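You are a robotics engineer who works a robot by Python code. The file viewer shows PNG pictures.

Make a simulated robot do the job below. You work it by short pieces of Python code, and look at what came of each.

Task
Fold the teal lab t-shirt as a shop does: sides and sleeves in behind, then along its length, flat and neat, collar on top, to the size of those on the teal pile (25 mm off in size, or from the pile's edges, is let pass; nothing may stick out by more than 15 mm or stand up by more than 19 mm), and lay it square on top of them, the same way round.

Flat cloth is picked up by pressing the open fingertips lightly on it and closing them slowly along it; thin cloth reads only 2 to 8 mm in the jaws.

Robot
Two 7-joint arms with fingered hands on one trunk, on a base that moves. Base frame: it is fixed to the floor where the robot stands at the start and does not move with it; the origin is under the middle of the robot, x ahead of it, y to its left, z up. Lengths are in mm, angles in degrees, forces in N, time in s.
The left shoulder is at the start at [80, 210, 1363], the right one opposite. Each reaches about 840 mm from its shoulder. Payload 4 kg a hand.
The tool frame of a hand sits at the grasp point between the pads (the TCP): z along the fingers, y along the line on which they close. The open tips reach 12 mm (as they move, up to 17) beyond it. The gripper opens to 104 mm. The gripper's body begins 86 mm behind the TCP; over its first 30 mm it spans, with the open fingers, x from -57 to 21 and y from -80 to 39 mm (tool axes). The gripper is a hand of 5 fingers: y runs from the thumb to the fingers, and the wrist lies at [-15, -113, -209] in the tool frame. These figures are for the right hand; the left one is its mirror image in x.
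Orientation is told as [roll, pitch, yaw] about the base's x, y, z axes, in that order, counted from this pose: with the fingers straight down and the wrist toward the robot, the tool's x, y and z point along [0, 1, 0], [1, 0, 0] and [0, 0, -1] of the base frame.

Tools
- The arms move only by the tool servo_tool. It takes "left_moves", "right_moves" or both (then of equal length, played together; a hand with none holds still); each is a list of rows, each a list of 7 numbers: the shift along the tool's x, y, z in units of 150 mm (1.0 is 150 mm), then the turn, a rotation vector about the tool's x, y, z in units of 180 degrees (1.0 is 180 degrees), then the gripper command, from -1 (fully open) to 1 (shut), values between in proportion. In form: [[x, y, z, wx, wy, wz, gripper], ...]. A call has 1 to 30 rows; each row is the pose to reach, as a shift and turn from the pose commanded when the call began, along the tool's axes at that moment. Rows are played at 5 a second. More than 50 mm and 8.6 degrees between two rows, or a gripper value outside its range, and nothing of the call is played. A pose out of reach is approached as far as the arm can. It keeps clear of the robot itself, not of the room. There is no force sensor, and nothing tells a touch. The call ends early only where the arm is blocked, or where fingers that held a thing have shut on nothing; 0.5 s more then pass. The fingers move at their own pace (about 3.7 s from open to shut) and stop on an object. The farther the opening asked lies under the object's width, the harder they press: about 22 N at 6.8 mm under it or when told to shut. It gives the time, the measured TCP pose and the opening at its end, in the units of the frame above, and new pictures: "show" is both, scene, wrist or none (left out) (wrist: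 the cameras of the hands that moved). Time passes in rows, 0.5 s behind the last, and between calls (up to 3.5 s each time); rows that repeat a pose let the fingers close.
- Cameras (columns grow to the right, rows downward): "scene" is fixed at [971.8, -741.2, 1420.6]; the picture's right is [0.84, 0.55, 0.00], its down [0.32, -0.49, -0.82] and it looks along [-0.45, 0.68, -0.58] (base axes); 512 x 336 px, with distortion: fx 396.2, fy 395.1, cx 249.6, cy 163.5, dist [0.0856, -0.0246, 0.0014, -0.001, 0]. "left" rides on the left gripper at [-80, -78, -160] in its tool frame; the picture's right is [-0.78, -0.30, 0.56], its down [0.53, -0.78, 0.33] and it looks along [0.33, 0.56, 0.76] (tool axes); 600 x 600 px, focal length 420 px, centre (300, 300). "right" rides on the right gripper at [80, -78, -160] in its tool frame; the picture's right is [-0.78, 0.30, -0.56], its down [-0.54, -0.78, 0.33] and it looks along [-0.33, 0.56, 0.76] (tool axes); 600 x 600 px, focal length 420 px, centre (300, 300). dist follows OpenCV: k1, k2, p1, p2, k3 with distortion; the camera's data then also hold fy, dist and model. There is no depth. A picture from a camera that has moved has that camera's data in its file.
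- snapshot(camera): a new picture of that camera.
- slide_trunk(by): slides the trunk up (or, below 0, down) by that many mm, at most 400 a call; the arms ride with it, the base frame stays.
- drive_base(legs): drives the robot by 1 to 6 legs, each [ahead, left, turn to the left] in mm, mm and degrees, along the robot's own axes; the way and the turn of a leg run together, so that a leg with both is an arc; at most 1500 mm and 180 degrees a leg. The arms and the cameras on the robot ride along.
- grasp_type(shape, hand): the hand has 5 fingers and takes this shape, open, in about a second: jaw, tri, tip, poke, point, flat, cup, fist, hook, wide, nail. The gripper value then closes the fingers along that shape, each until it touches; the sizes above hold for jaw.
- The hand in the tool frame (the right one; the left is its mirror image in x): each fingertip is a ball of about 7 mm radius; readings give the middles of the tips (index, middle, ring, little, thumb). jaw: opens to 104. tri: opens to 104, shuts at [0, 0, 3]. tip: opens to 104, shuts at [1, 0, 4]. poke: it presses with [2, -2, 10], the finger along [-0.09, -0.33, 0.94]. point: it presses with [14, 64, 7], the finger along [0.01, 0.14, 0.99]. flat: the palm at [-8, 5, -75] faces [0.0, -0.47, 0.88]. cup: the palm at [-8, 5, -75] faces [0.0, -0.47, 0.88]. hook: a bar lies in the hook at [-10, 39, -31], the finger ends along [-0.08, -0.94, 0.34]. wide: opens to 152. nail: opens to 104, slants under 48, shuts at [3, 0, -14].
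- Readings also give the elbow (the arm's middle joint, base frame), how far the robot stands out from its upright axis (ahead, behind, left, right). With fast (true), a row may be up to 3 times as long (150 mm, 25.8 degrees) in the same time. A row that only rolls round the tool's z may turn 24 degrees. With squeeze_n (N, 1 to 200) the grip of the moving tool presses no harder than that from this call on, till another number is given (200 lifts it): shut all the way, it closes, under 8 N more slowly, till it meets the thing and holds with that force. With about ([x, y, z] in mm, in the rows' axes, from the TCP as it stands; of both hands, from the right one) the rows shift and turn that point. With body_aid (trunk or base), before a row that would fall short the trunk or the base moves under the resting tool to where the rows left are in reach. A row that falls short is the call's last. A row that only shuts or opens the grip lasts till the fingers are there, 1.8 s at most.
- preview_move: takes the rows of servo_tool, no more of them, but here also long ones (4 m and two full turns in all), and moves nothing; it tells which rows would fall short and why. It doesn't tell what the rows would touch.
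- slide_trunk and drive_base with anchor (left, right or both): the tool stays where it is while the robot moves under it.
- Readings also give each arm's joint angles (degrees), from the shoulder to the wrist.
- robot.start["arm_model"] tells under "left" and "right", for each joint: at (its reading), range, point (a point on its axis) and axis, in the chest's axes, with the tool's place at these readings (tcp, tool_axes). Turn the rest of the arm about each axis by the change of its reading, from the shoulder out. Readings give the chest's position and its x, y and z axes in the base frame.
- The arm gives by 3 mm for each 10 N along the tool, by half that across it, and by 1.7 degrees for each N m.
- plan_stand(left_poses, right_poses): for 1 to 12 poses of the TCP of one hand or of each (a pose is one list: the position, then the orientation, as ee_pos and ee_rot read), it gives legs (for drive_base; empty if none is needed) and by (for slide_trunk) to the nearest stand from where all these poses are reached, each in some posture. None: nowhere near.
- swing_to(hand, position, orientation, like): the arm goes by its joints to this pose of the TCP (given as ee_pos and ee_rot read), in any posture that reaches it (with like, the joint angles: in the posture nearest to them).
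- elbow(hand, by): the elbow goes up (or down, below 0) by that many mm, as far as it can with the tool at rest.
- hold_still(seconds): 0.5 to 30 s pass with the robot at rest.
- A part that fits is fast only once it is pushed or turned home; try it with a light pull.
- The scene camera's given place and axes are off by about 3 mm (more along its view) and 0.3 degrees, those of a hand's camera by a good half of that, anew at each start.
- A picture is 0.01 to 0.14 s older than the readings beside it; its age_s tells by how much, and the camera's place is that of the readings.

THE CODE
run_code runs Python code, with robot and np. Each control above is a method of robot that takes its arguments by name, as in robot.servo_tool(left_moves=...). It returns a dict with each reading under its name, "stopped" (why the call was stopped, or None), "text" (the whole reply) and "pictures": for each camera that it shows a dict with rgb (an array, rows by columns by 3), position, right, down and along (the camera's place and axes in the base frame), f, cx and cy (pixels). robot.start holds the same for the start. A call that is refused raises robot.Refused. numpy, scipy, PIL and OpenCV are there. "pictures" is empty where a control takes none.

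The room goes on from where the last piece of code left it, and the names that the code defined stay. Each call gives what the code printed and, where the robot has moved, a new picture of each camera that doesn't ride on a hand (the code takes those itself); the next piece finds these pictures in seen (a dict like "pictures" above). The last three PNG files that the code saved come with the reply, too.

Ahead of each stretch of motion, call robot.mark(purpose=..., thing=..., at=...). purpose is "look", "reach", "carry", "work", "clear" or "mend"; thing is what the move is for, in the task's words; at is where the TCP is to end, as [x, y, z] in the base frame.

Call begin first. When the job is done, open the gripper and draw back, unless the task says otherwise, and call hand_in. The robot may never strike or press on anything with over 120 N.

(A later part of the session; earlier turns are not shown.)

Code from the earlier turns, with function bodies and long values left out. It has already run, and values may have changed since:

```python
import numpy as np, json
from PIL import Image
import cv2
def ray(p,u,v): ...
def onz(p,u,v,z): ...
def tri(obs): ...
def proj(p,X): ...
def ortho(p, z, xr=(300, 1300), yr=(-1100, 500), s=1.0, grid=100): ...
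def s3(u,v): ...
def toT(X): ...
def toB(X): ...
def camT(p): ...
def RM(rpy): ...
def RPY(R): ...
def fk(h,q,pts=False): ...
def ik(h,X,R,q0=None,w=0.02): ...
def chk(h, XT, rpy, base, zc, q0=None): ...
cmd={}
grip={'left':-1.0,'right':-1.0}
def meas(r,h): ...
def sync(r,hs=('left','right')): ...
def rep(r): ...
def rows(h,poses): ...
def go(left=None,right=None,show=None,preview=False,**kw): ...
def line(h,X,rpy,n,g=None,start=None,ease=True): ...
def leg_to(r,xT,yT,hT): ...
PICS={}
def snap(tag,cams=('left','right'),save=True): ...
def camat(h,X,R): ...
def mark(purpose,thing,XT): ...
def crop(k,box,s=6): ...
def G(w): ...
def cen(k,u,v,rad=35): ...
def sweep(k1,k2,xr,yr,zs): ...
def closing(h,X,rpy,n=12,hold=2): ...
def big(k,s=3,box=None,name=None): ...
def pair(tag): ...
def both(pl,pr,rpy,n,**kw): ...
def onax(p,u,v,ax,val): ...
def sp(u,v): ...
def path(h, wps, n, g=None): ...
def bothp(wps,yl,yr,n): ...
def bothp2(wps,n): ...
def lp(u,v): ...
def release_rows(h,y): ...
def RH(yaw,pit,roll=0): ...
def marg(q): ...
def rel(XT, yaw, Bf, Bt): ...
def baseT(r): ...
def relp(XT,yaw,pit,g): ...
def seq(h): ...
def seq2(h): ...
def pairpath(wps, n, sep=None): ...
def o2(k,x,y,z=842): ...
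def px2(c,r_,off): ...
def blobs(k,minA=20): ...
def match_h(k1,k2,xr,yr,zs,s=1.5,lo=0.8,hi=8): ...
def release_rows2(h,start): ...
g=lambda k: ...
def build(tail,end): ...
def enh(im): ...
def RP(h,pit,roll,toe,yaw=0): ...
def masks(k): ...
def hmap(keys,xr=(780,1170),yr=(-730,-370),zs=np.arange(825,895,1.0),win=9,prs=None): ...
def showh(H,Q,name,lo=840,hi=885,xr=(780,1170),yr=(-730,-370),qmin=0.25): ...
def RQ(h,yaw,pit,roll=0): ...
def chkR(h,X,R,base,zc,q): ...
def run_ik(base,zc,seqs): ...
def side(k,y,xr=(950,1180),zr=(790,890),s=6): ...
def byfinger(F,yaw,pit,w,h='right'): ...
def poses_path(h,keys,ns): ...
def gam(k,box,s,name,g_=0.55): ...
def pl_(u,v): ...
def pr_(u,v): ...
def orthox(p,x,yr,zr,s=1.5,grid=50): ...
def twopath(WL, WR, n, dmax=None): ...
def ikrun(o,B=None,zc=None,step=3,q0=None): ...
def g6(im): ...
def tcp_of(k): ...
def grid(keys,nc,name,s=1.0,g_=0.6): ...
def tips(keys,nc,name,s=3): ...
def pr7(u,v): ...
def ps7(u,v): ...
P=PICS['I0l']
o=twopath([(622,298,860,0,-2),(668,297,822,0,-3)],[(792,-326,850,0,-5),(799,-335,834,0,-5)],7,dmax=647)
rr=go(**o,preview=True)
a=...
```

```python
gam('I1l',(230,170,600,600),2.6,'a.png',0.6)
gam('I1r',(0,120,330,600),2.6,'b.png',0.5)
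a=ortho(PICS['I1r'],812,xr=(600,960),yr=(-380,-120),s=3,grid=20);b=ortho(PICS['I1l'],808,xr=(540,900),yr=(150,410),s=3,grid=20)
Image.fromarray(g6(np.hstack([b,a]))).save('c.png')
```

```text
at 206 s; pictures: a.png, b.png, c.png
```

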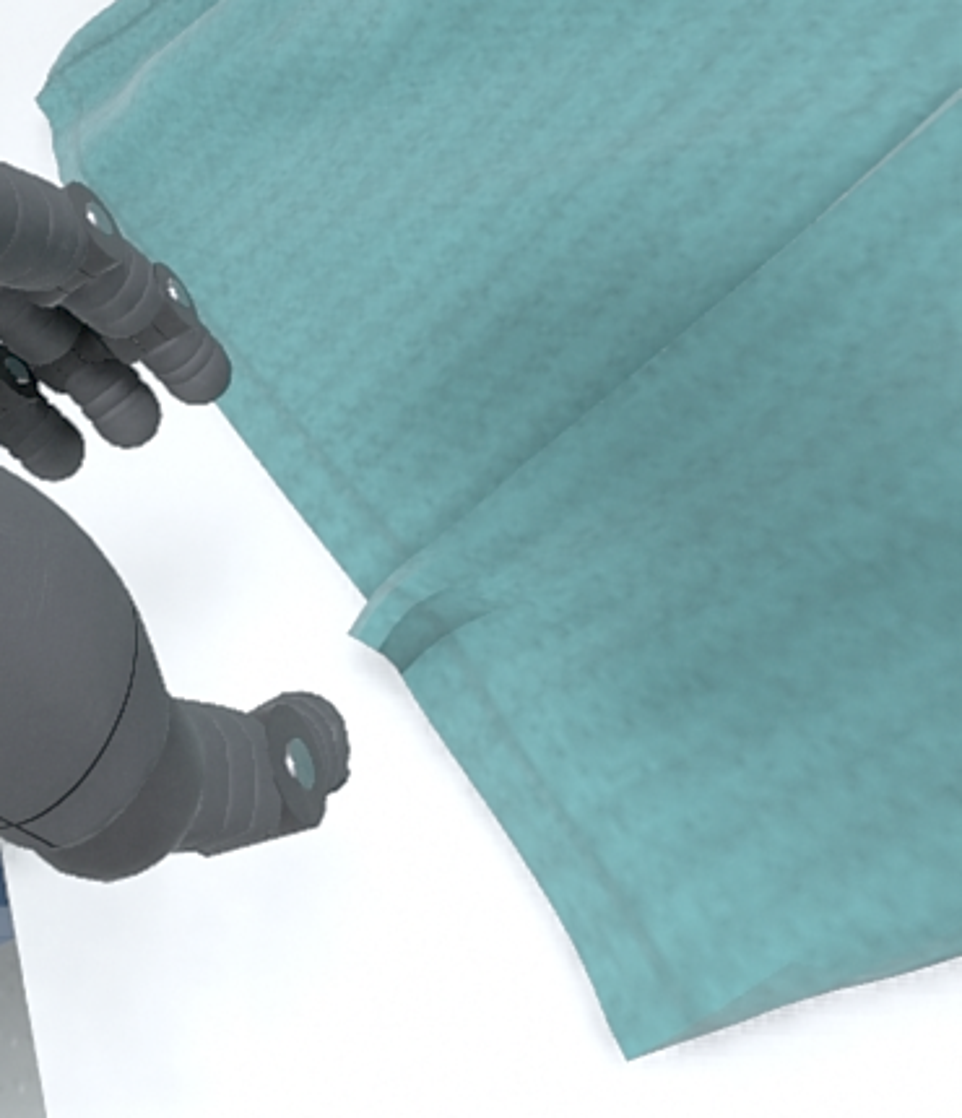

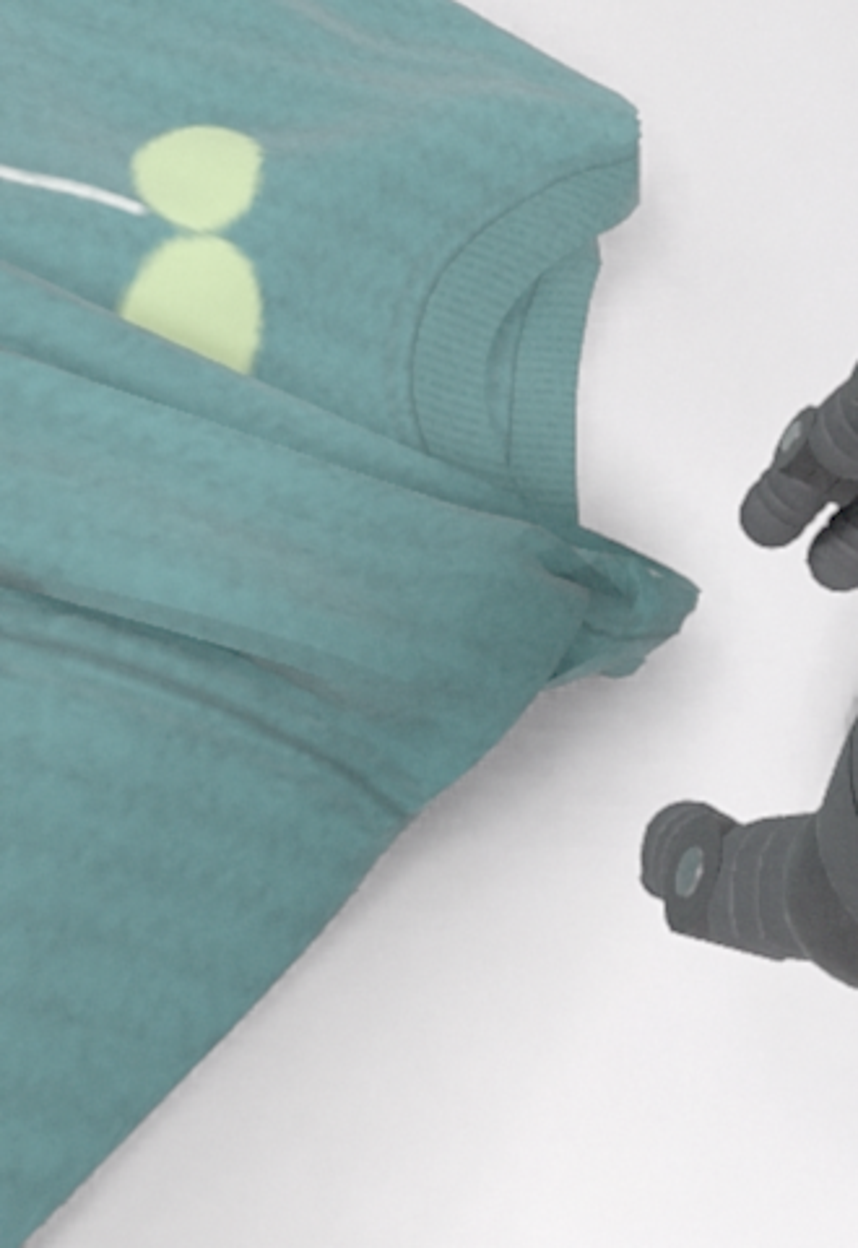

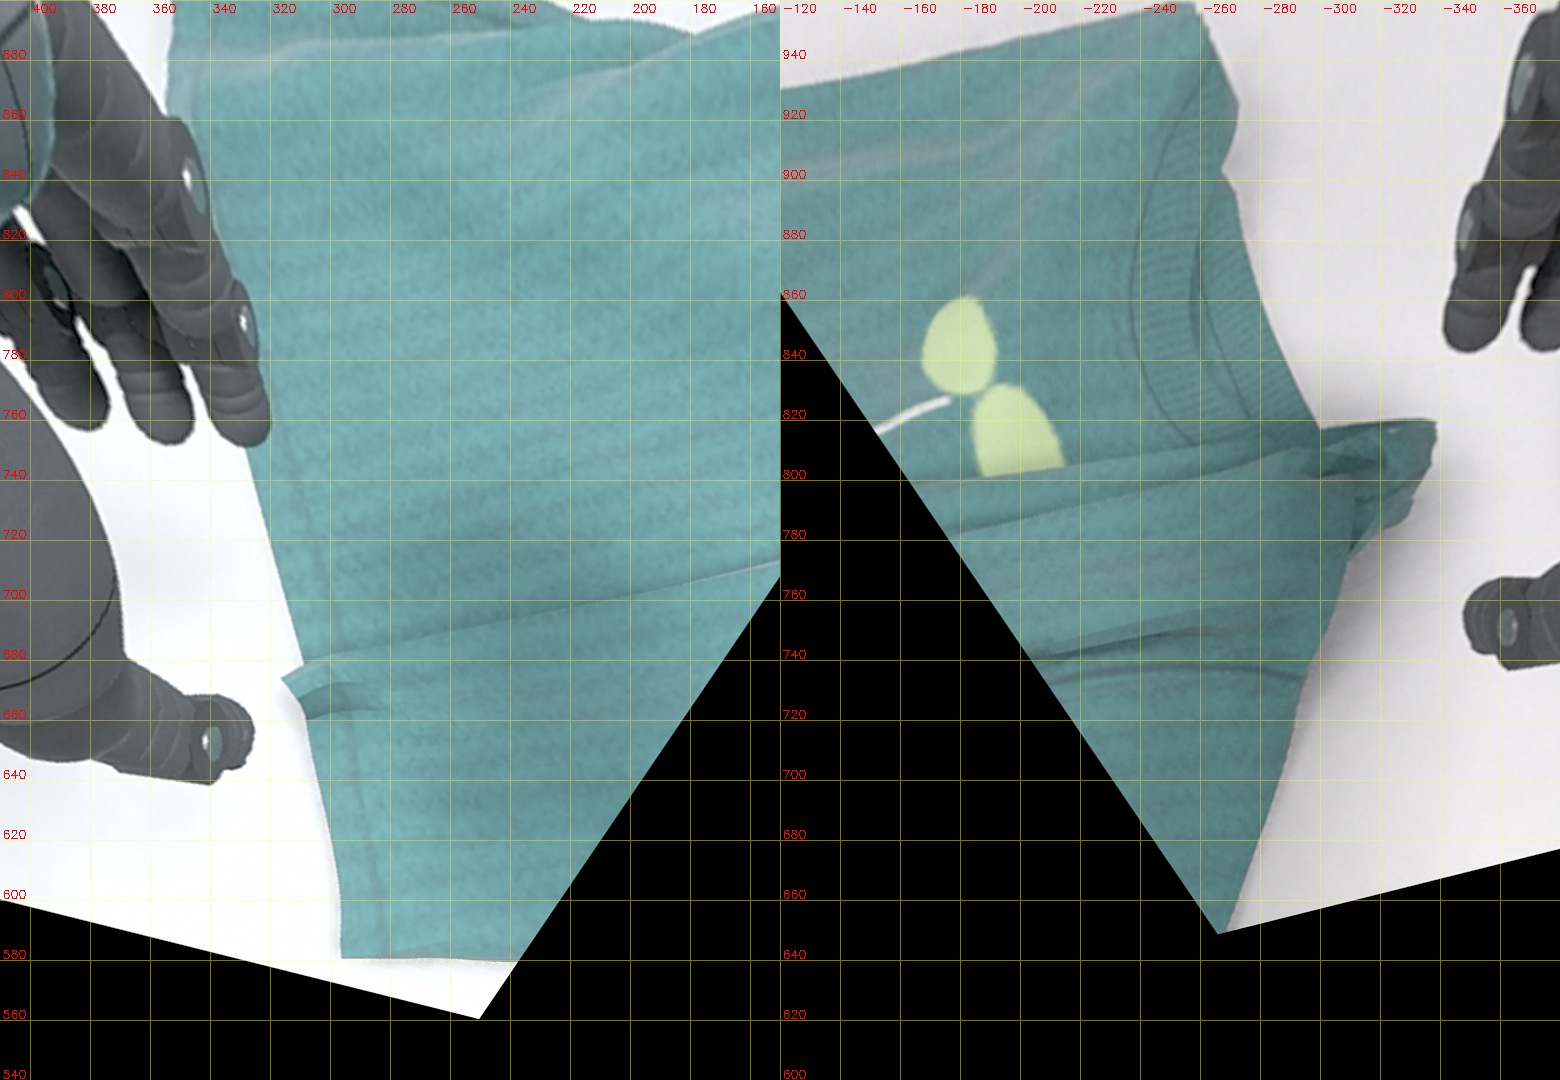

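```python
grid(['rl','rr','sl','sr','tl','tr'],3,'a.png')
grid(['ul','ur','wl','wr','xl','xr'],3,'b.png')
grid(['js','ks','ls','ms','ns','rs'],3,'c.png')
```

```text
at 206 s; pictures: a.png, b.png, c.png
```

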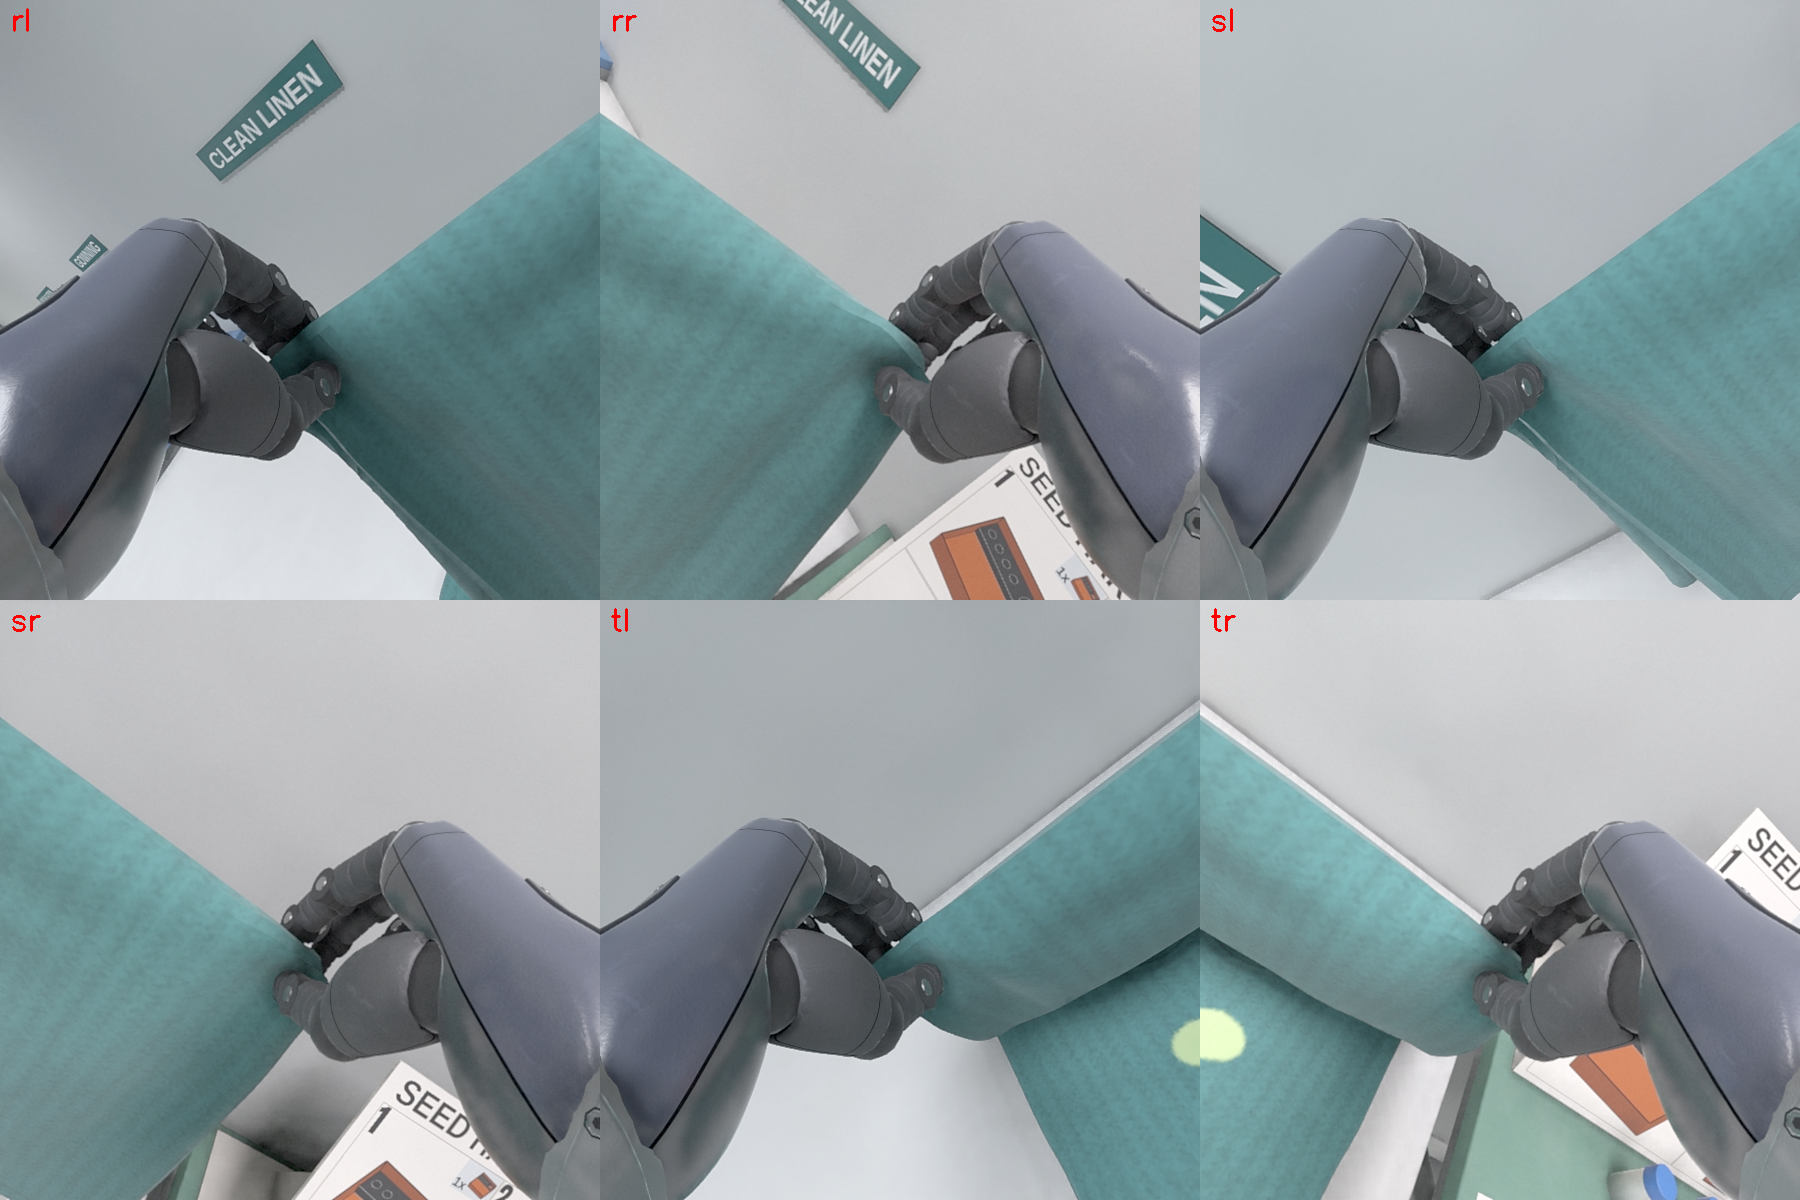

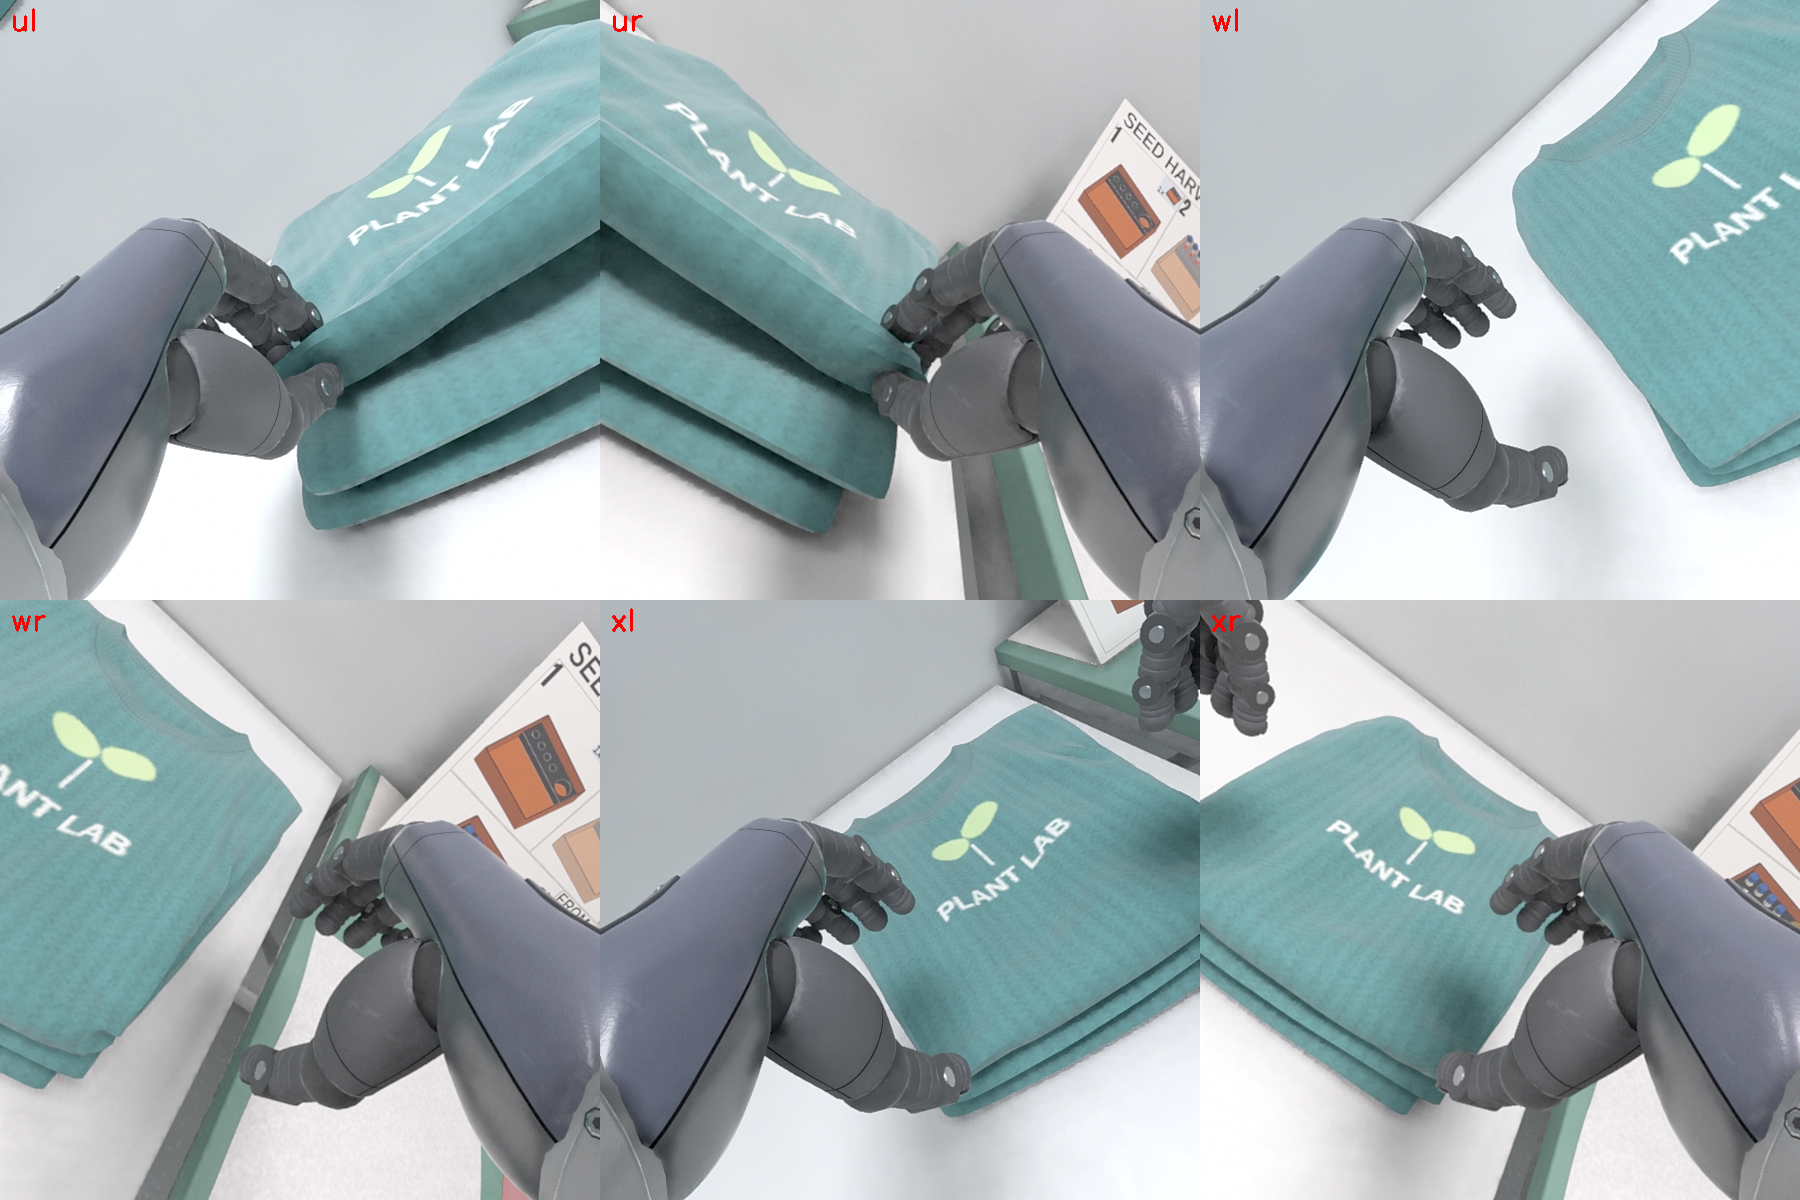

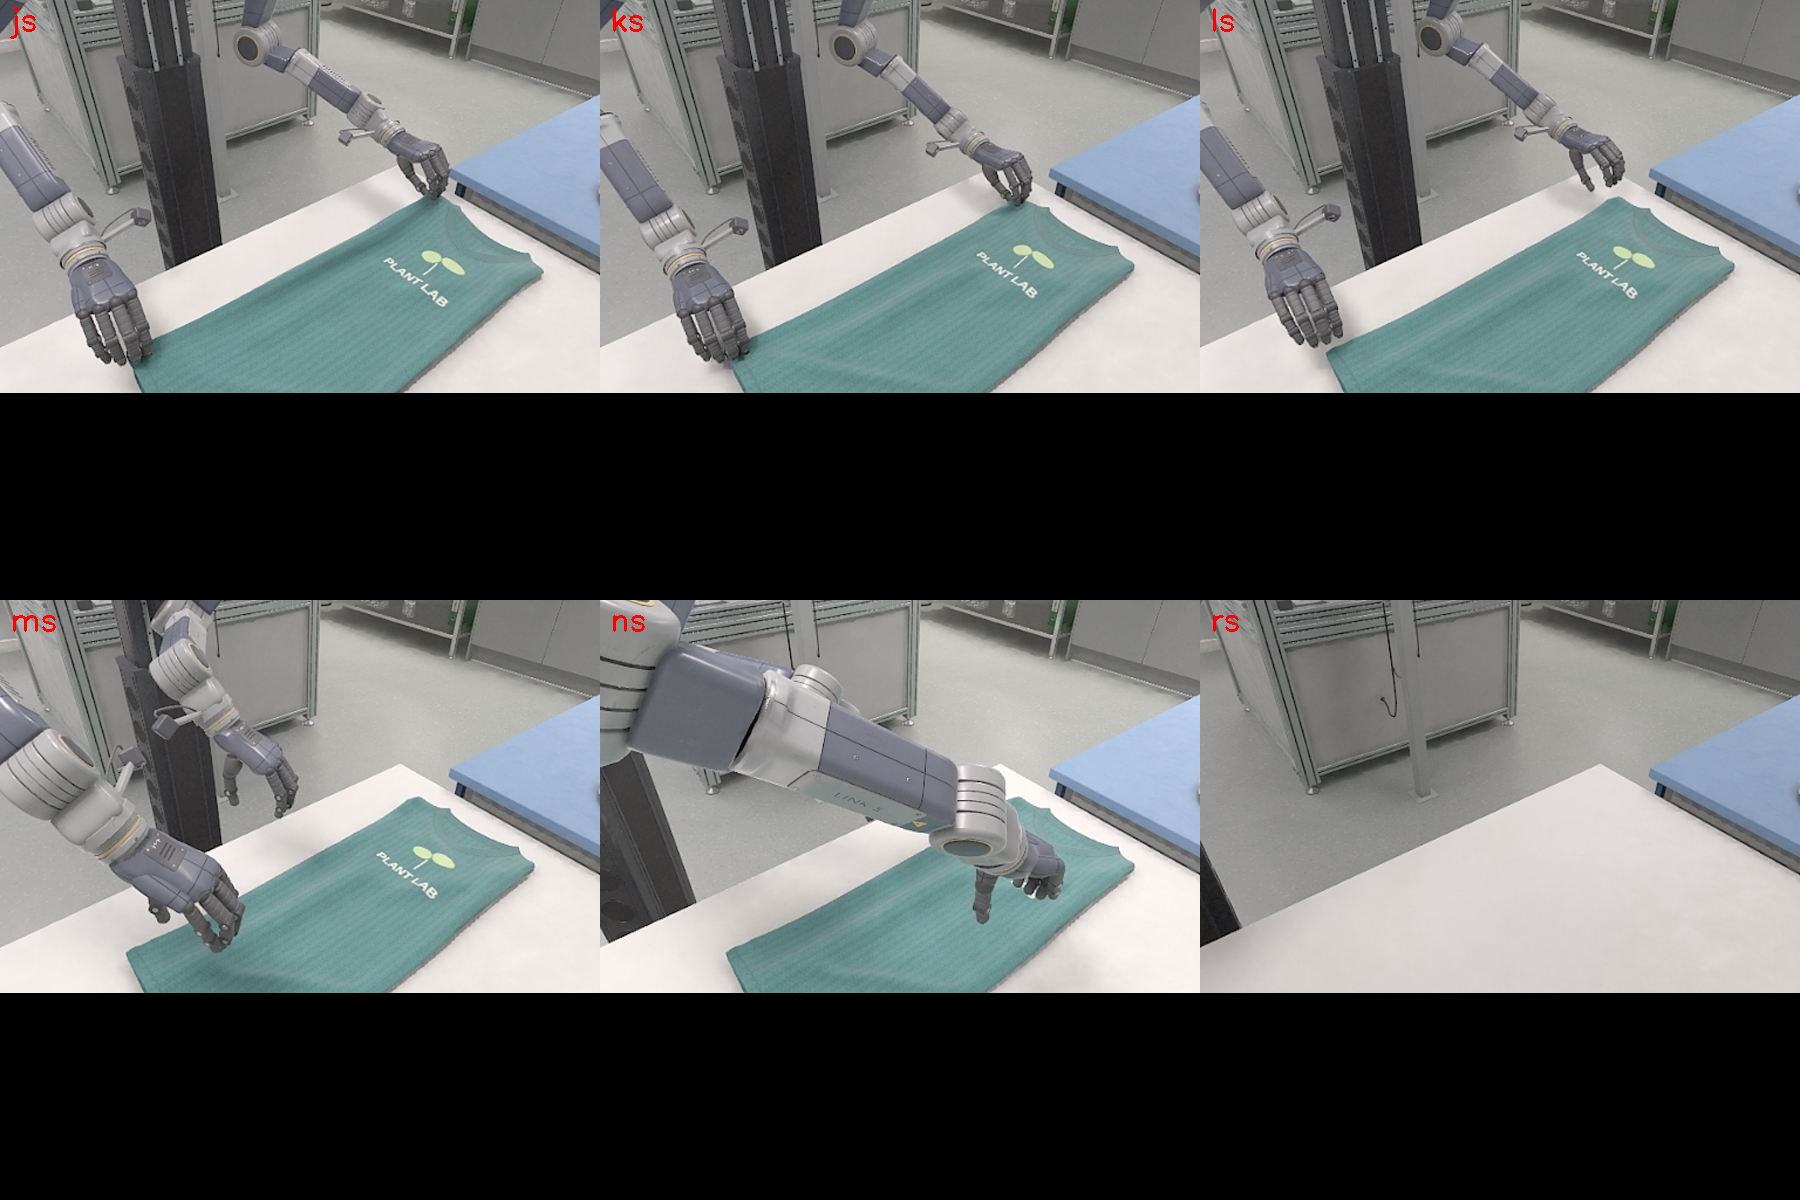

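```python
ims=[ortho(PICS[k],850,xr=(760,1200),yr=(-760,-340),s=1.6,grid=20) for k in ('wl','wr','xl','xr')]
Image.fromarray(g6(np.vstack([np.hstack(ims[:2]),np.hstack(ims[2:])]))).save('a.png')
ims=[ortho(PICS[k],812,xr=(640,1000),yr=(-340,420),s=1.8,grid=50) for k in ('ms','ns')]
Image.fromarray(g6(np.vstack(ims))).save('b.png')
def orthoy(p,y,xr,zr,s=2,grid=50):
    xs=np.arange(xr[0],xr[1],1/s);zs=np.arange(zr[1],zr[0],-1/s)
    X,Z=np.meshgrid(xs,zs);W=np.stack([X,np.full_like(X,y),Z],-1);u,v=proj(p,W)
    im=g6(cv2.remap(p['rgb'],u.astype('f4'),v.astype('f4'),cv2.INTER_CUBIC));ov=im.copy()
    for x in range(int(np.ceil(xr[0]/grid))*grid,xr[1],grid):
        c=int((x-xr[0])*s);cv2.line(ov,(c,0),(c,im.shape[0]),(255,255,0),1);cv2.putText(im,str(x),(c+2,12),0,0.4,(255,0,0),1);cv2.putText(ov,str(x),(c+2,12),0,0.4,(255,0,0),1)
    for z in range(int(np.ceil(zr[0]/grid))*grid,zr[1],grid):
        c=int((zr[1]-z)*s);cv2.line(ov,(0,c),(im.shape[1],c),(255,255,0),1);cv2.putText(im,str(z),(2,c-2),0,0.4,(255,0,0),1);cv2.putText(ov,str(z),(2,c-2),0,0.4,(255,0,0),1)
    return cv2.addWeighted(im,0.75,ov,0.25,0)
Image.fromarray(orthoy(PICS['qs'],15,(600,1020),(800,1250),2.2)).save('c.png')
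```

```text
at 206 s; pictures: a.png, b.png, c.png
```

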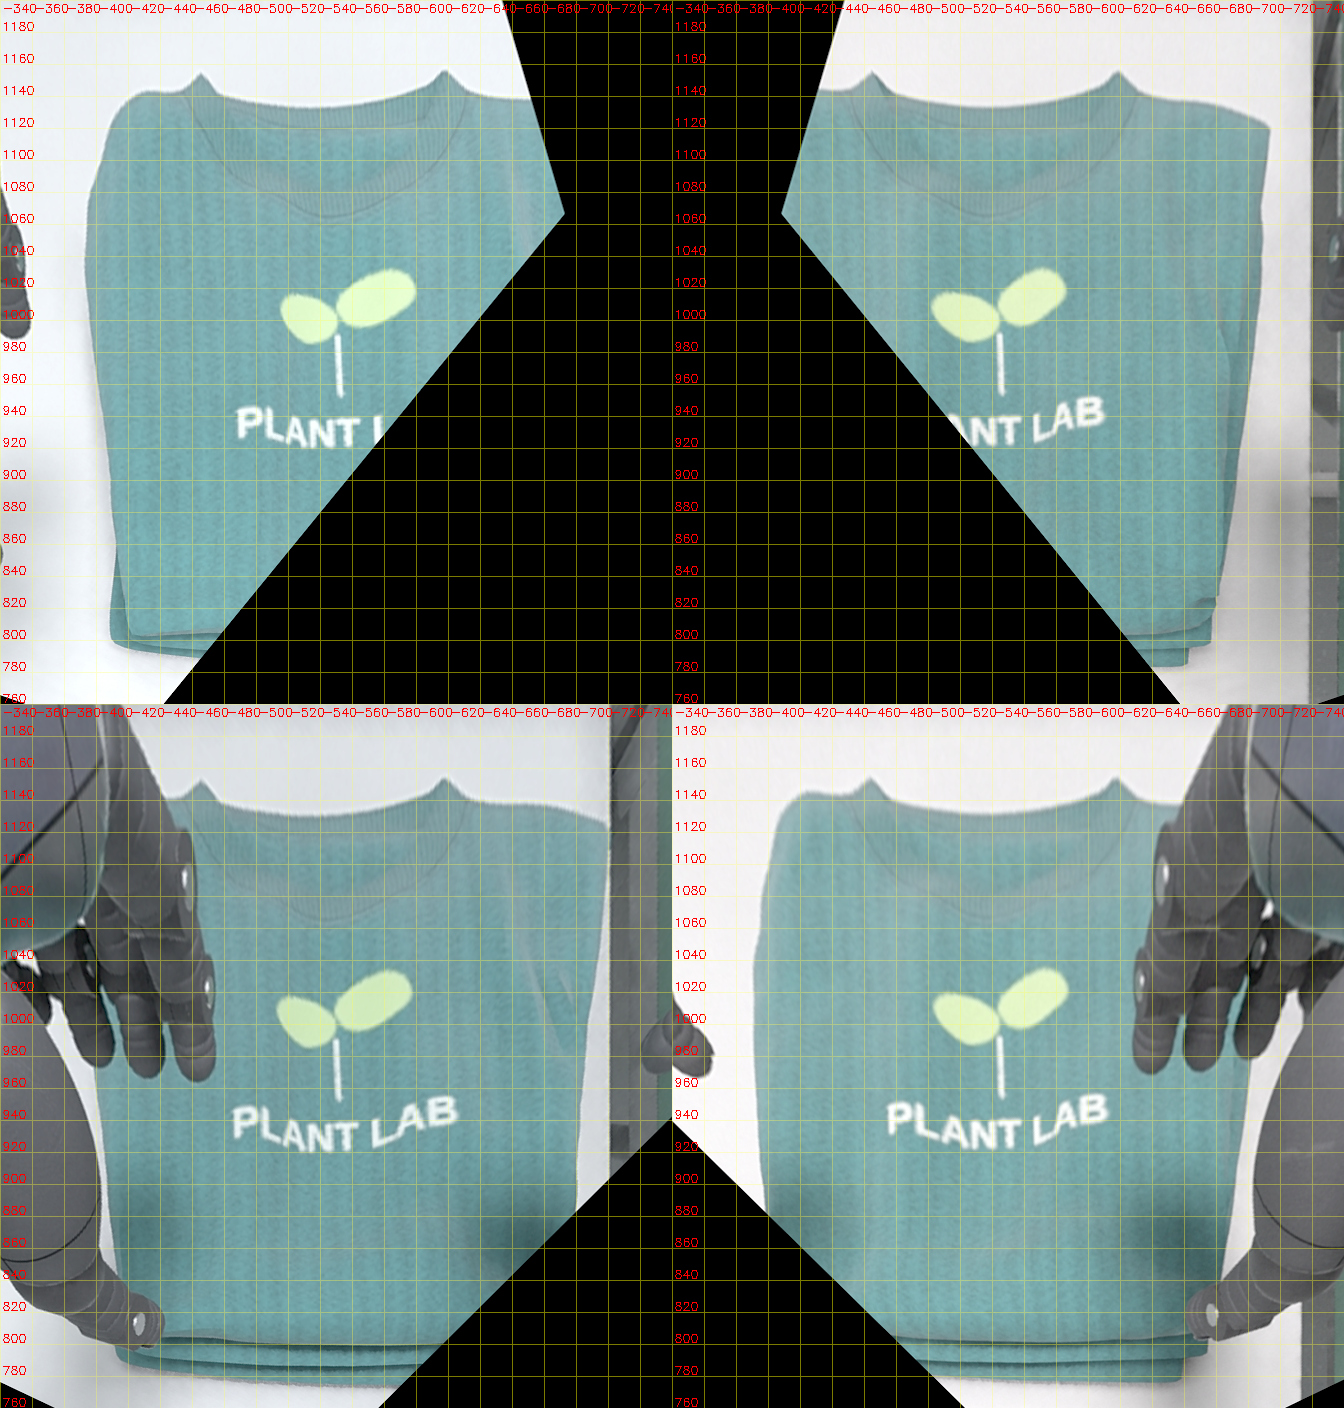

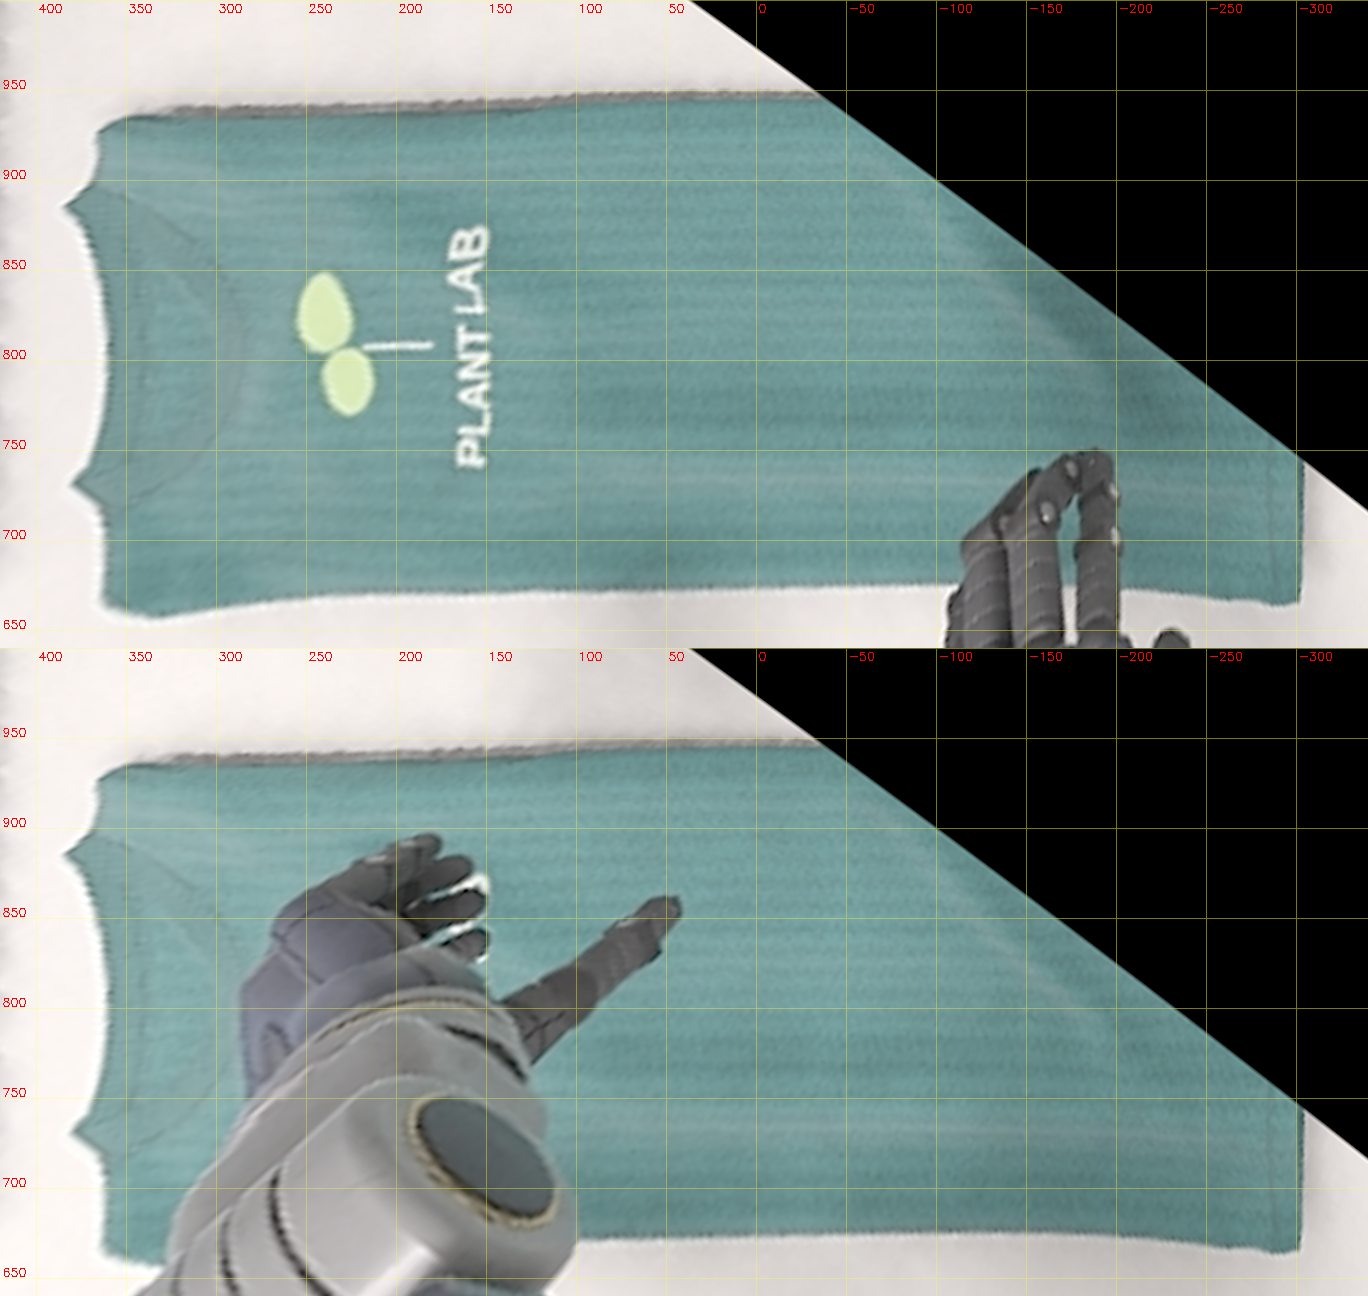

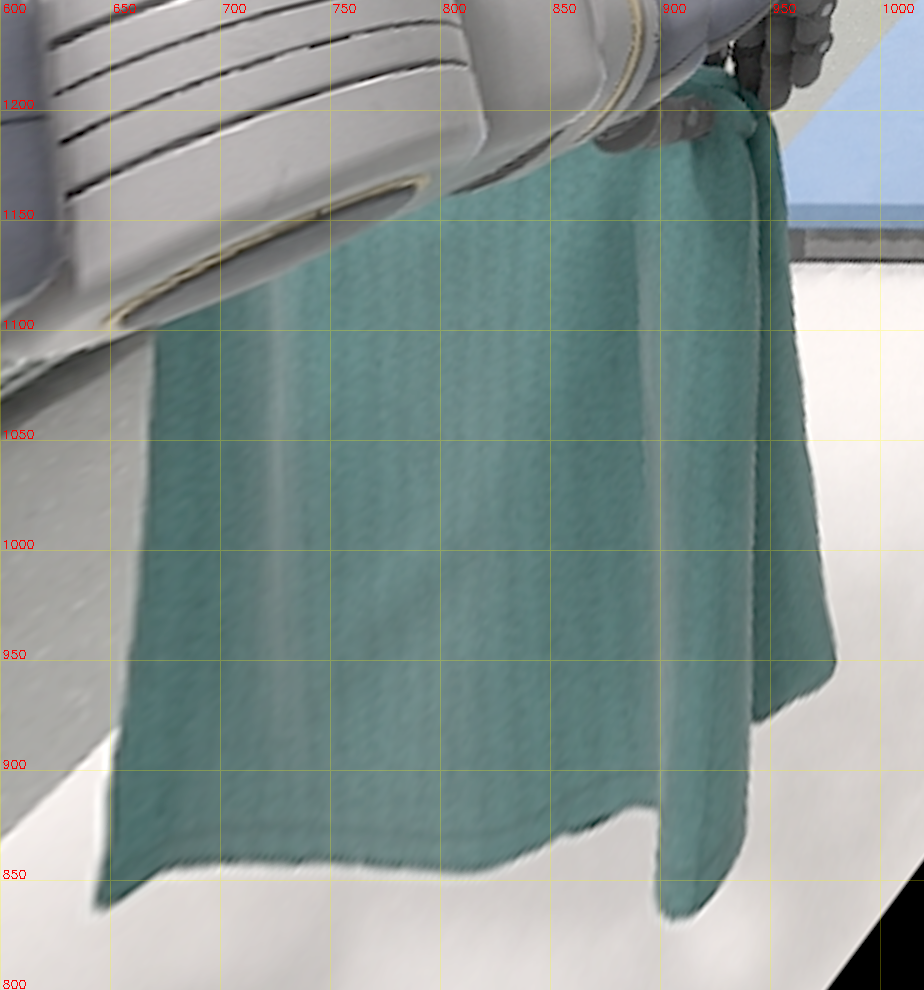

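```python
mark('mend','teal t-shirt: hem corner and collar tip',(593,279,812))
o=dict(left=path('left',[((610,284,860),RH(0,-2)),((593,279,811),RH(0,-1.5))],8,G(38)),
       right=path('right',[((795,-326,860),RH(0,-2)),((800,-327,811.5),RH(0,-1.5))],8,G(52)))
rr=go(**o,preview=True)
if 'every row' in rr['text']:
    r=go(**o)
    snap('I2',('left','right'),save=False)
    a=g6(PICS['I2l']['rgb'][250:550,230:530]);b=g6(PICS['I2r']['rgb'][230:530,100:400])
    Image.fromarray(cv2.resize(np.hstack([a,b]),None,fx=2.8,fy=2.8,interpolation=cv2.INTER_CUBIC)).save('a.png')
```

```text
every row is in reach
left fingertips at the last pose, as now bent (base frame): [[683.0, 42.0, 808.0], [689.0, 58.0, 808.0], [696.0, 74.0, 812.0], [702.0, 88.0, 824.0], [619.0, 72.0, 807.0]]
right fingertips at the last pose, as now bent (base frame): [[671.0, -586.0, 809.0], [666.0, -602.0, 809.0], [661.0, -618.0, 813.0], [657.0, -633.0, 825.0], [610.0, -570.0, 808.0]]
t 207.8 stopped None base [275.9  31.4] 0.3000000000000007 chest z 1363.8
  left [594.  279.3 814.5] [-0.1 -2.1  0.1] w 38.9 dcmd [1.  0.3 3.5] q [-15.2, -31.3, 17.7, 97.0, 15.5, -28.3, -8.0] elb [ 189.2  278.5 1118. ]
  right [ 799.1 -327.5  813.1] [-0.1 -1.5 -0. ] w 51.0 dcmd [-0.9 -0.5  1.6] q [54.5, 19.2, -41.7, 60.6, 30.0, -39.6, -27.1] elb [ 396.8 -256.8 1076. ]
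at 208 s; pictures: scene, a.png
```

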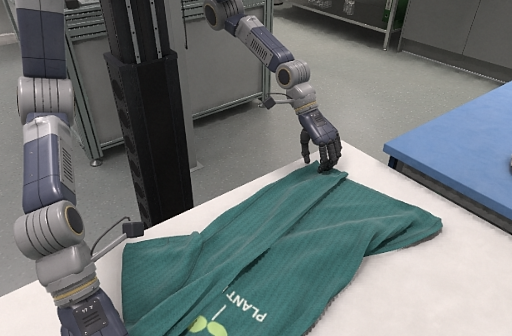

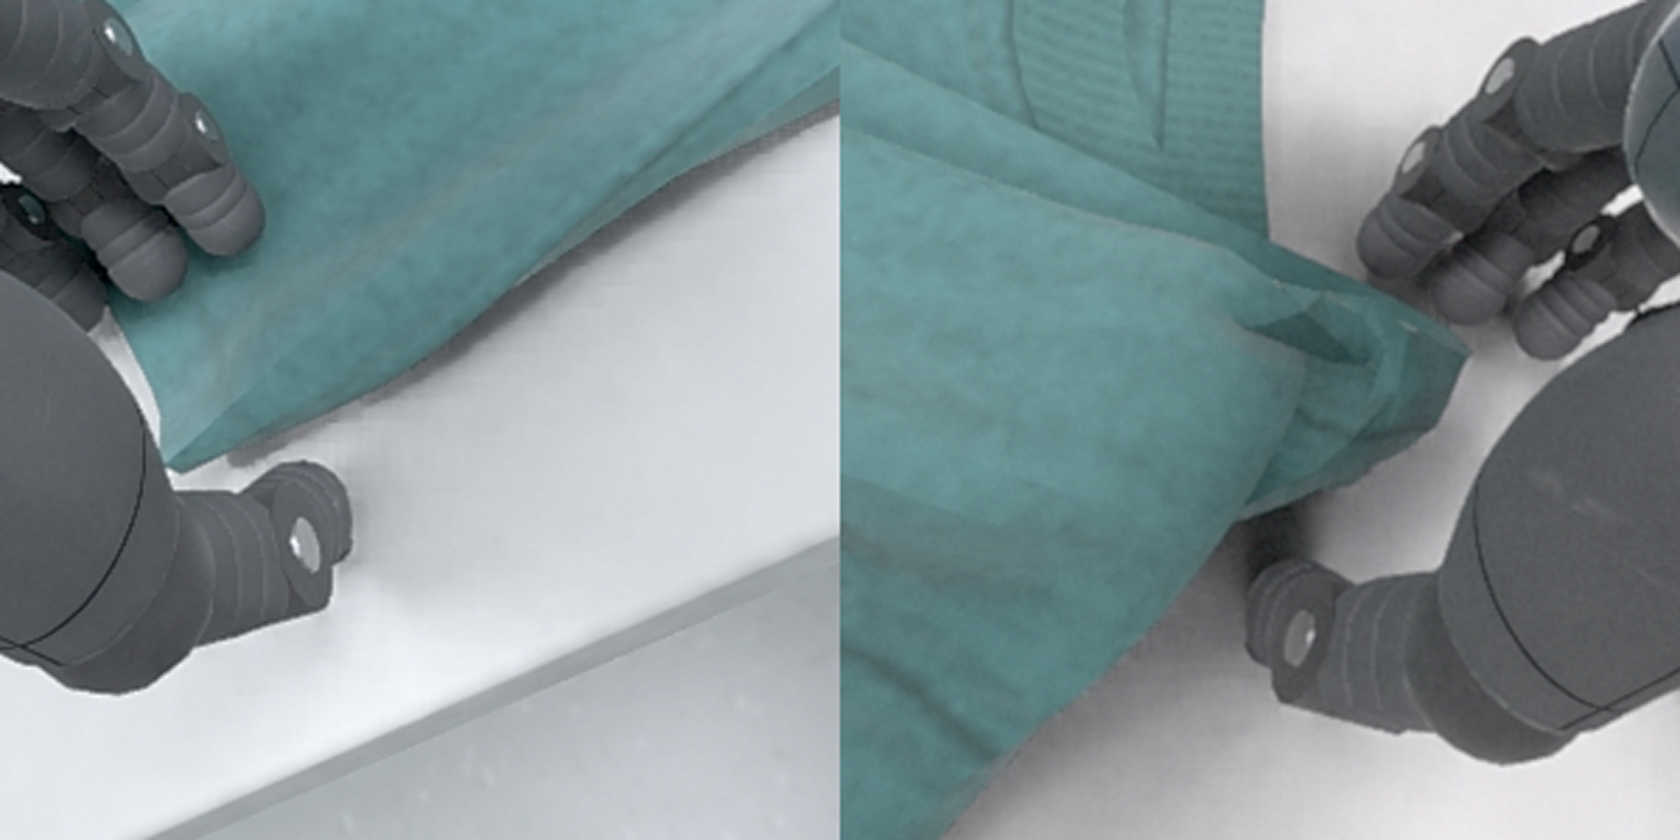

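```python
r=go(left=closing('left',(593,280,811),RH(0,-1.5),n=10,hold=2),right=closing('right',(800,-326,812),RH(0,-1.5),n=10,hold=2))
snap('I3',('left','right'),save=False)
a=g6(PICS['I3l']['rgb'][250:550,230:530]);b=g6(PICS['I3r']['rgb'][230:530,100:400])
Image.fromarray(cv2.resize(np.hstack([a,b]),None,fx=2.8,fy=2.8,interpolation=cv2.INTER_CUBIC)).save('a.png')
o=twopath([(640,300,900,0,-6),(760,335,1120,0,-22),(815,350,1300,0,-36),(830,352,1425,0,-46)],[(800,-322,870,0,-5),(805,-312,1020,0,-14),(820,-304,1160,0,-25),(830,-302,1272,0,-33)],24,dmax=672)
go(**o,preview=True);ikrun(o,step=4);print([round(np.linalg.norm(a[0]-b[0])) for a,b in zip(o['left'],o['right'])])
```

```text
t 212.8 stopped None base [275.9  31.4] 0.3000000000000007 chest z 1363.6
  left [593.1 279.6 813.7] [-0.2 -1.8  0.1] w 5.9 dcmd [ 0.1 -0.4  2.7] q [-15.4, -31.4, 17.9, 97.0, 15.8, -28.5, -8.1] elb [ 189.2  278.5 1118. ]
  right [ 799.8 -326.7  812.6] [-0.1 -1.5 -0. ] w 9.0 dcmd [-0.2 -0.7  0.6] q [54.4, 19.2, -41.7, 60.7, 29.8, -39.5, -27.0] elb [ 396.8 -256.8 1075. ]
every row is in reach
left fingertips at the last pose, as now bent (base frame): [[907.0, 39.0, 1430.0], [911.0, 55.0, 1430.0], [913.0, 73.0, 1430.0], [911.0, 89.0, 1439.0], [899.0, 48.0, 1425.0]]
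right fingertips at the last pose, as now bent (base frame): [[690.0, -566.0, 1276.0], [684.0, -581.0, 1277.0], [673.0, -596.0, 1277.0], [663.0, -609.0, 1288.0], [675.0, -565.0, 1271.0]]
left [601. 284. 826.] [-15. -30.  18.  99.  15. -31.  -8.] 0.0 [ 191.  280. 1113.] 36
left [644. 301. 907.] [-18. -26.  27. 110.  19. -44. -12.] 0.0 [ 210.  278. 1101.] 37
left [ 706.  320. 1013.] [-18. -11.  38. 118.  23. -61. -19.] 0.0 [ 282.  253. 1072.] 29
left [ 765.  336. 1133.] [-12.  15.  41. 120.  19. -79. -28.] 0.0 [ 412.  218. 1070.] 27
left [ 806.  348. 1258.] [ -4.  38.  36. 118.  14. -90. -30.] 0.0 [ 525.  219. 1119.] 25
left [ 825.  351. 1366.] [ -1.  56.  31. 115.  11. -95. -28.] 0.0 [ 590.  230. 1181.] 20
left [ 830.  352. 1425.] [  0.  64.  29. 112.   9. -95. -27.] 0.0 [ 615.  237. 1218.] 20
right [ 800. -325.  821.] [ 55.  20. -42.  61.  30. -40. -27.] 0.0 [ 395. -255. 1077.] 52
right [ 800. -322.  875.] [ 58.  16. -41.  73.  28. -47. -26.] 0.0 [ 382. -244. 1072.] 49
right [ 802. -317.  945.] [ 60.  15. -40.  86.  27. -55. -23.] 0.0 [ 377. -239. 1071.] 47
right [ 806. -311. 1029.] [ 60.  18. -39.  98.  27. -62. -18.] 0.0 [ 383. -249. 1074.] 47
right [ 816. -305. 1125.] [ 58.  25. -37. 107.  29. -68. -11.] 0.0 [ 404. -276. 1085.] 40
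right [ 825. -303. 1217.] [ 55.  35. -33. 111.  33. -72.  -3.] 0.0 [ 438. -313. 1109.] 36
right [ 830. -302. 1272.] [ 53.  42. -31. 112.  35. -75.   1.] 0.0 [ 461. -334. 1131.] 35
[641, 641, 642, 643, 643, 644, 645, 646, 648, 650, 652, 655, 657, 660, 662, 665, 667, 668, 669, 670, 671, 671, 671, 672]
at 213 s; pictures: scene, a.png
```

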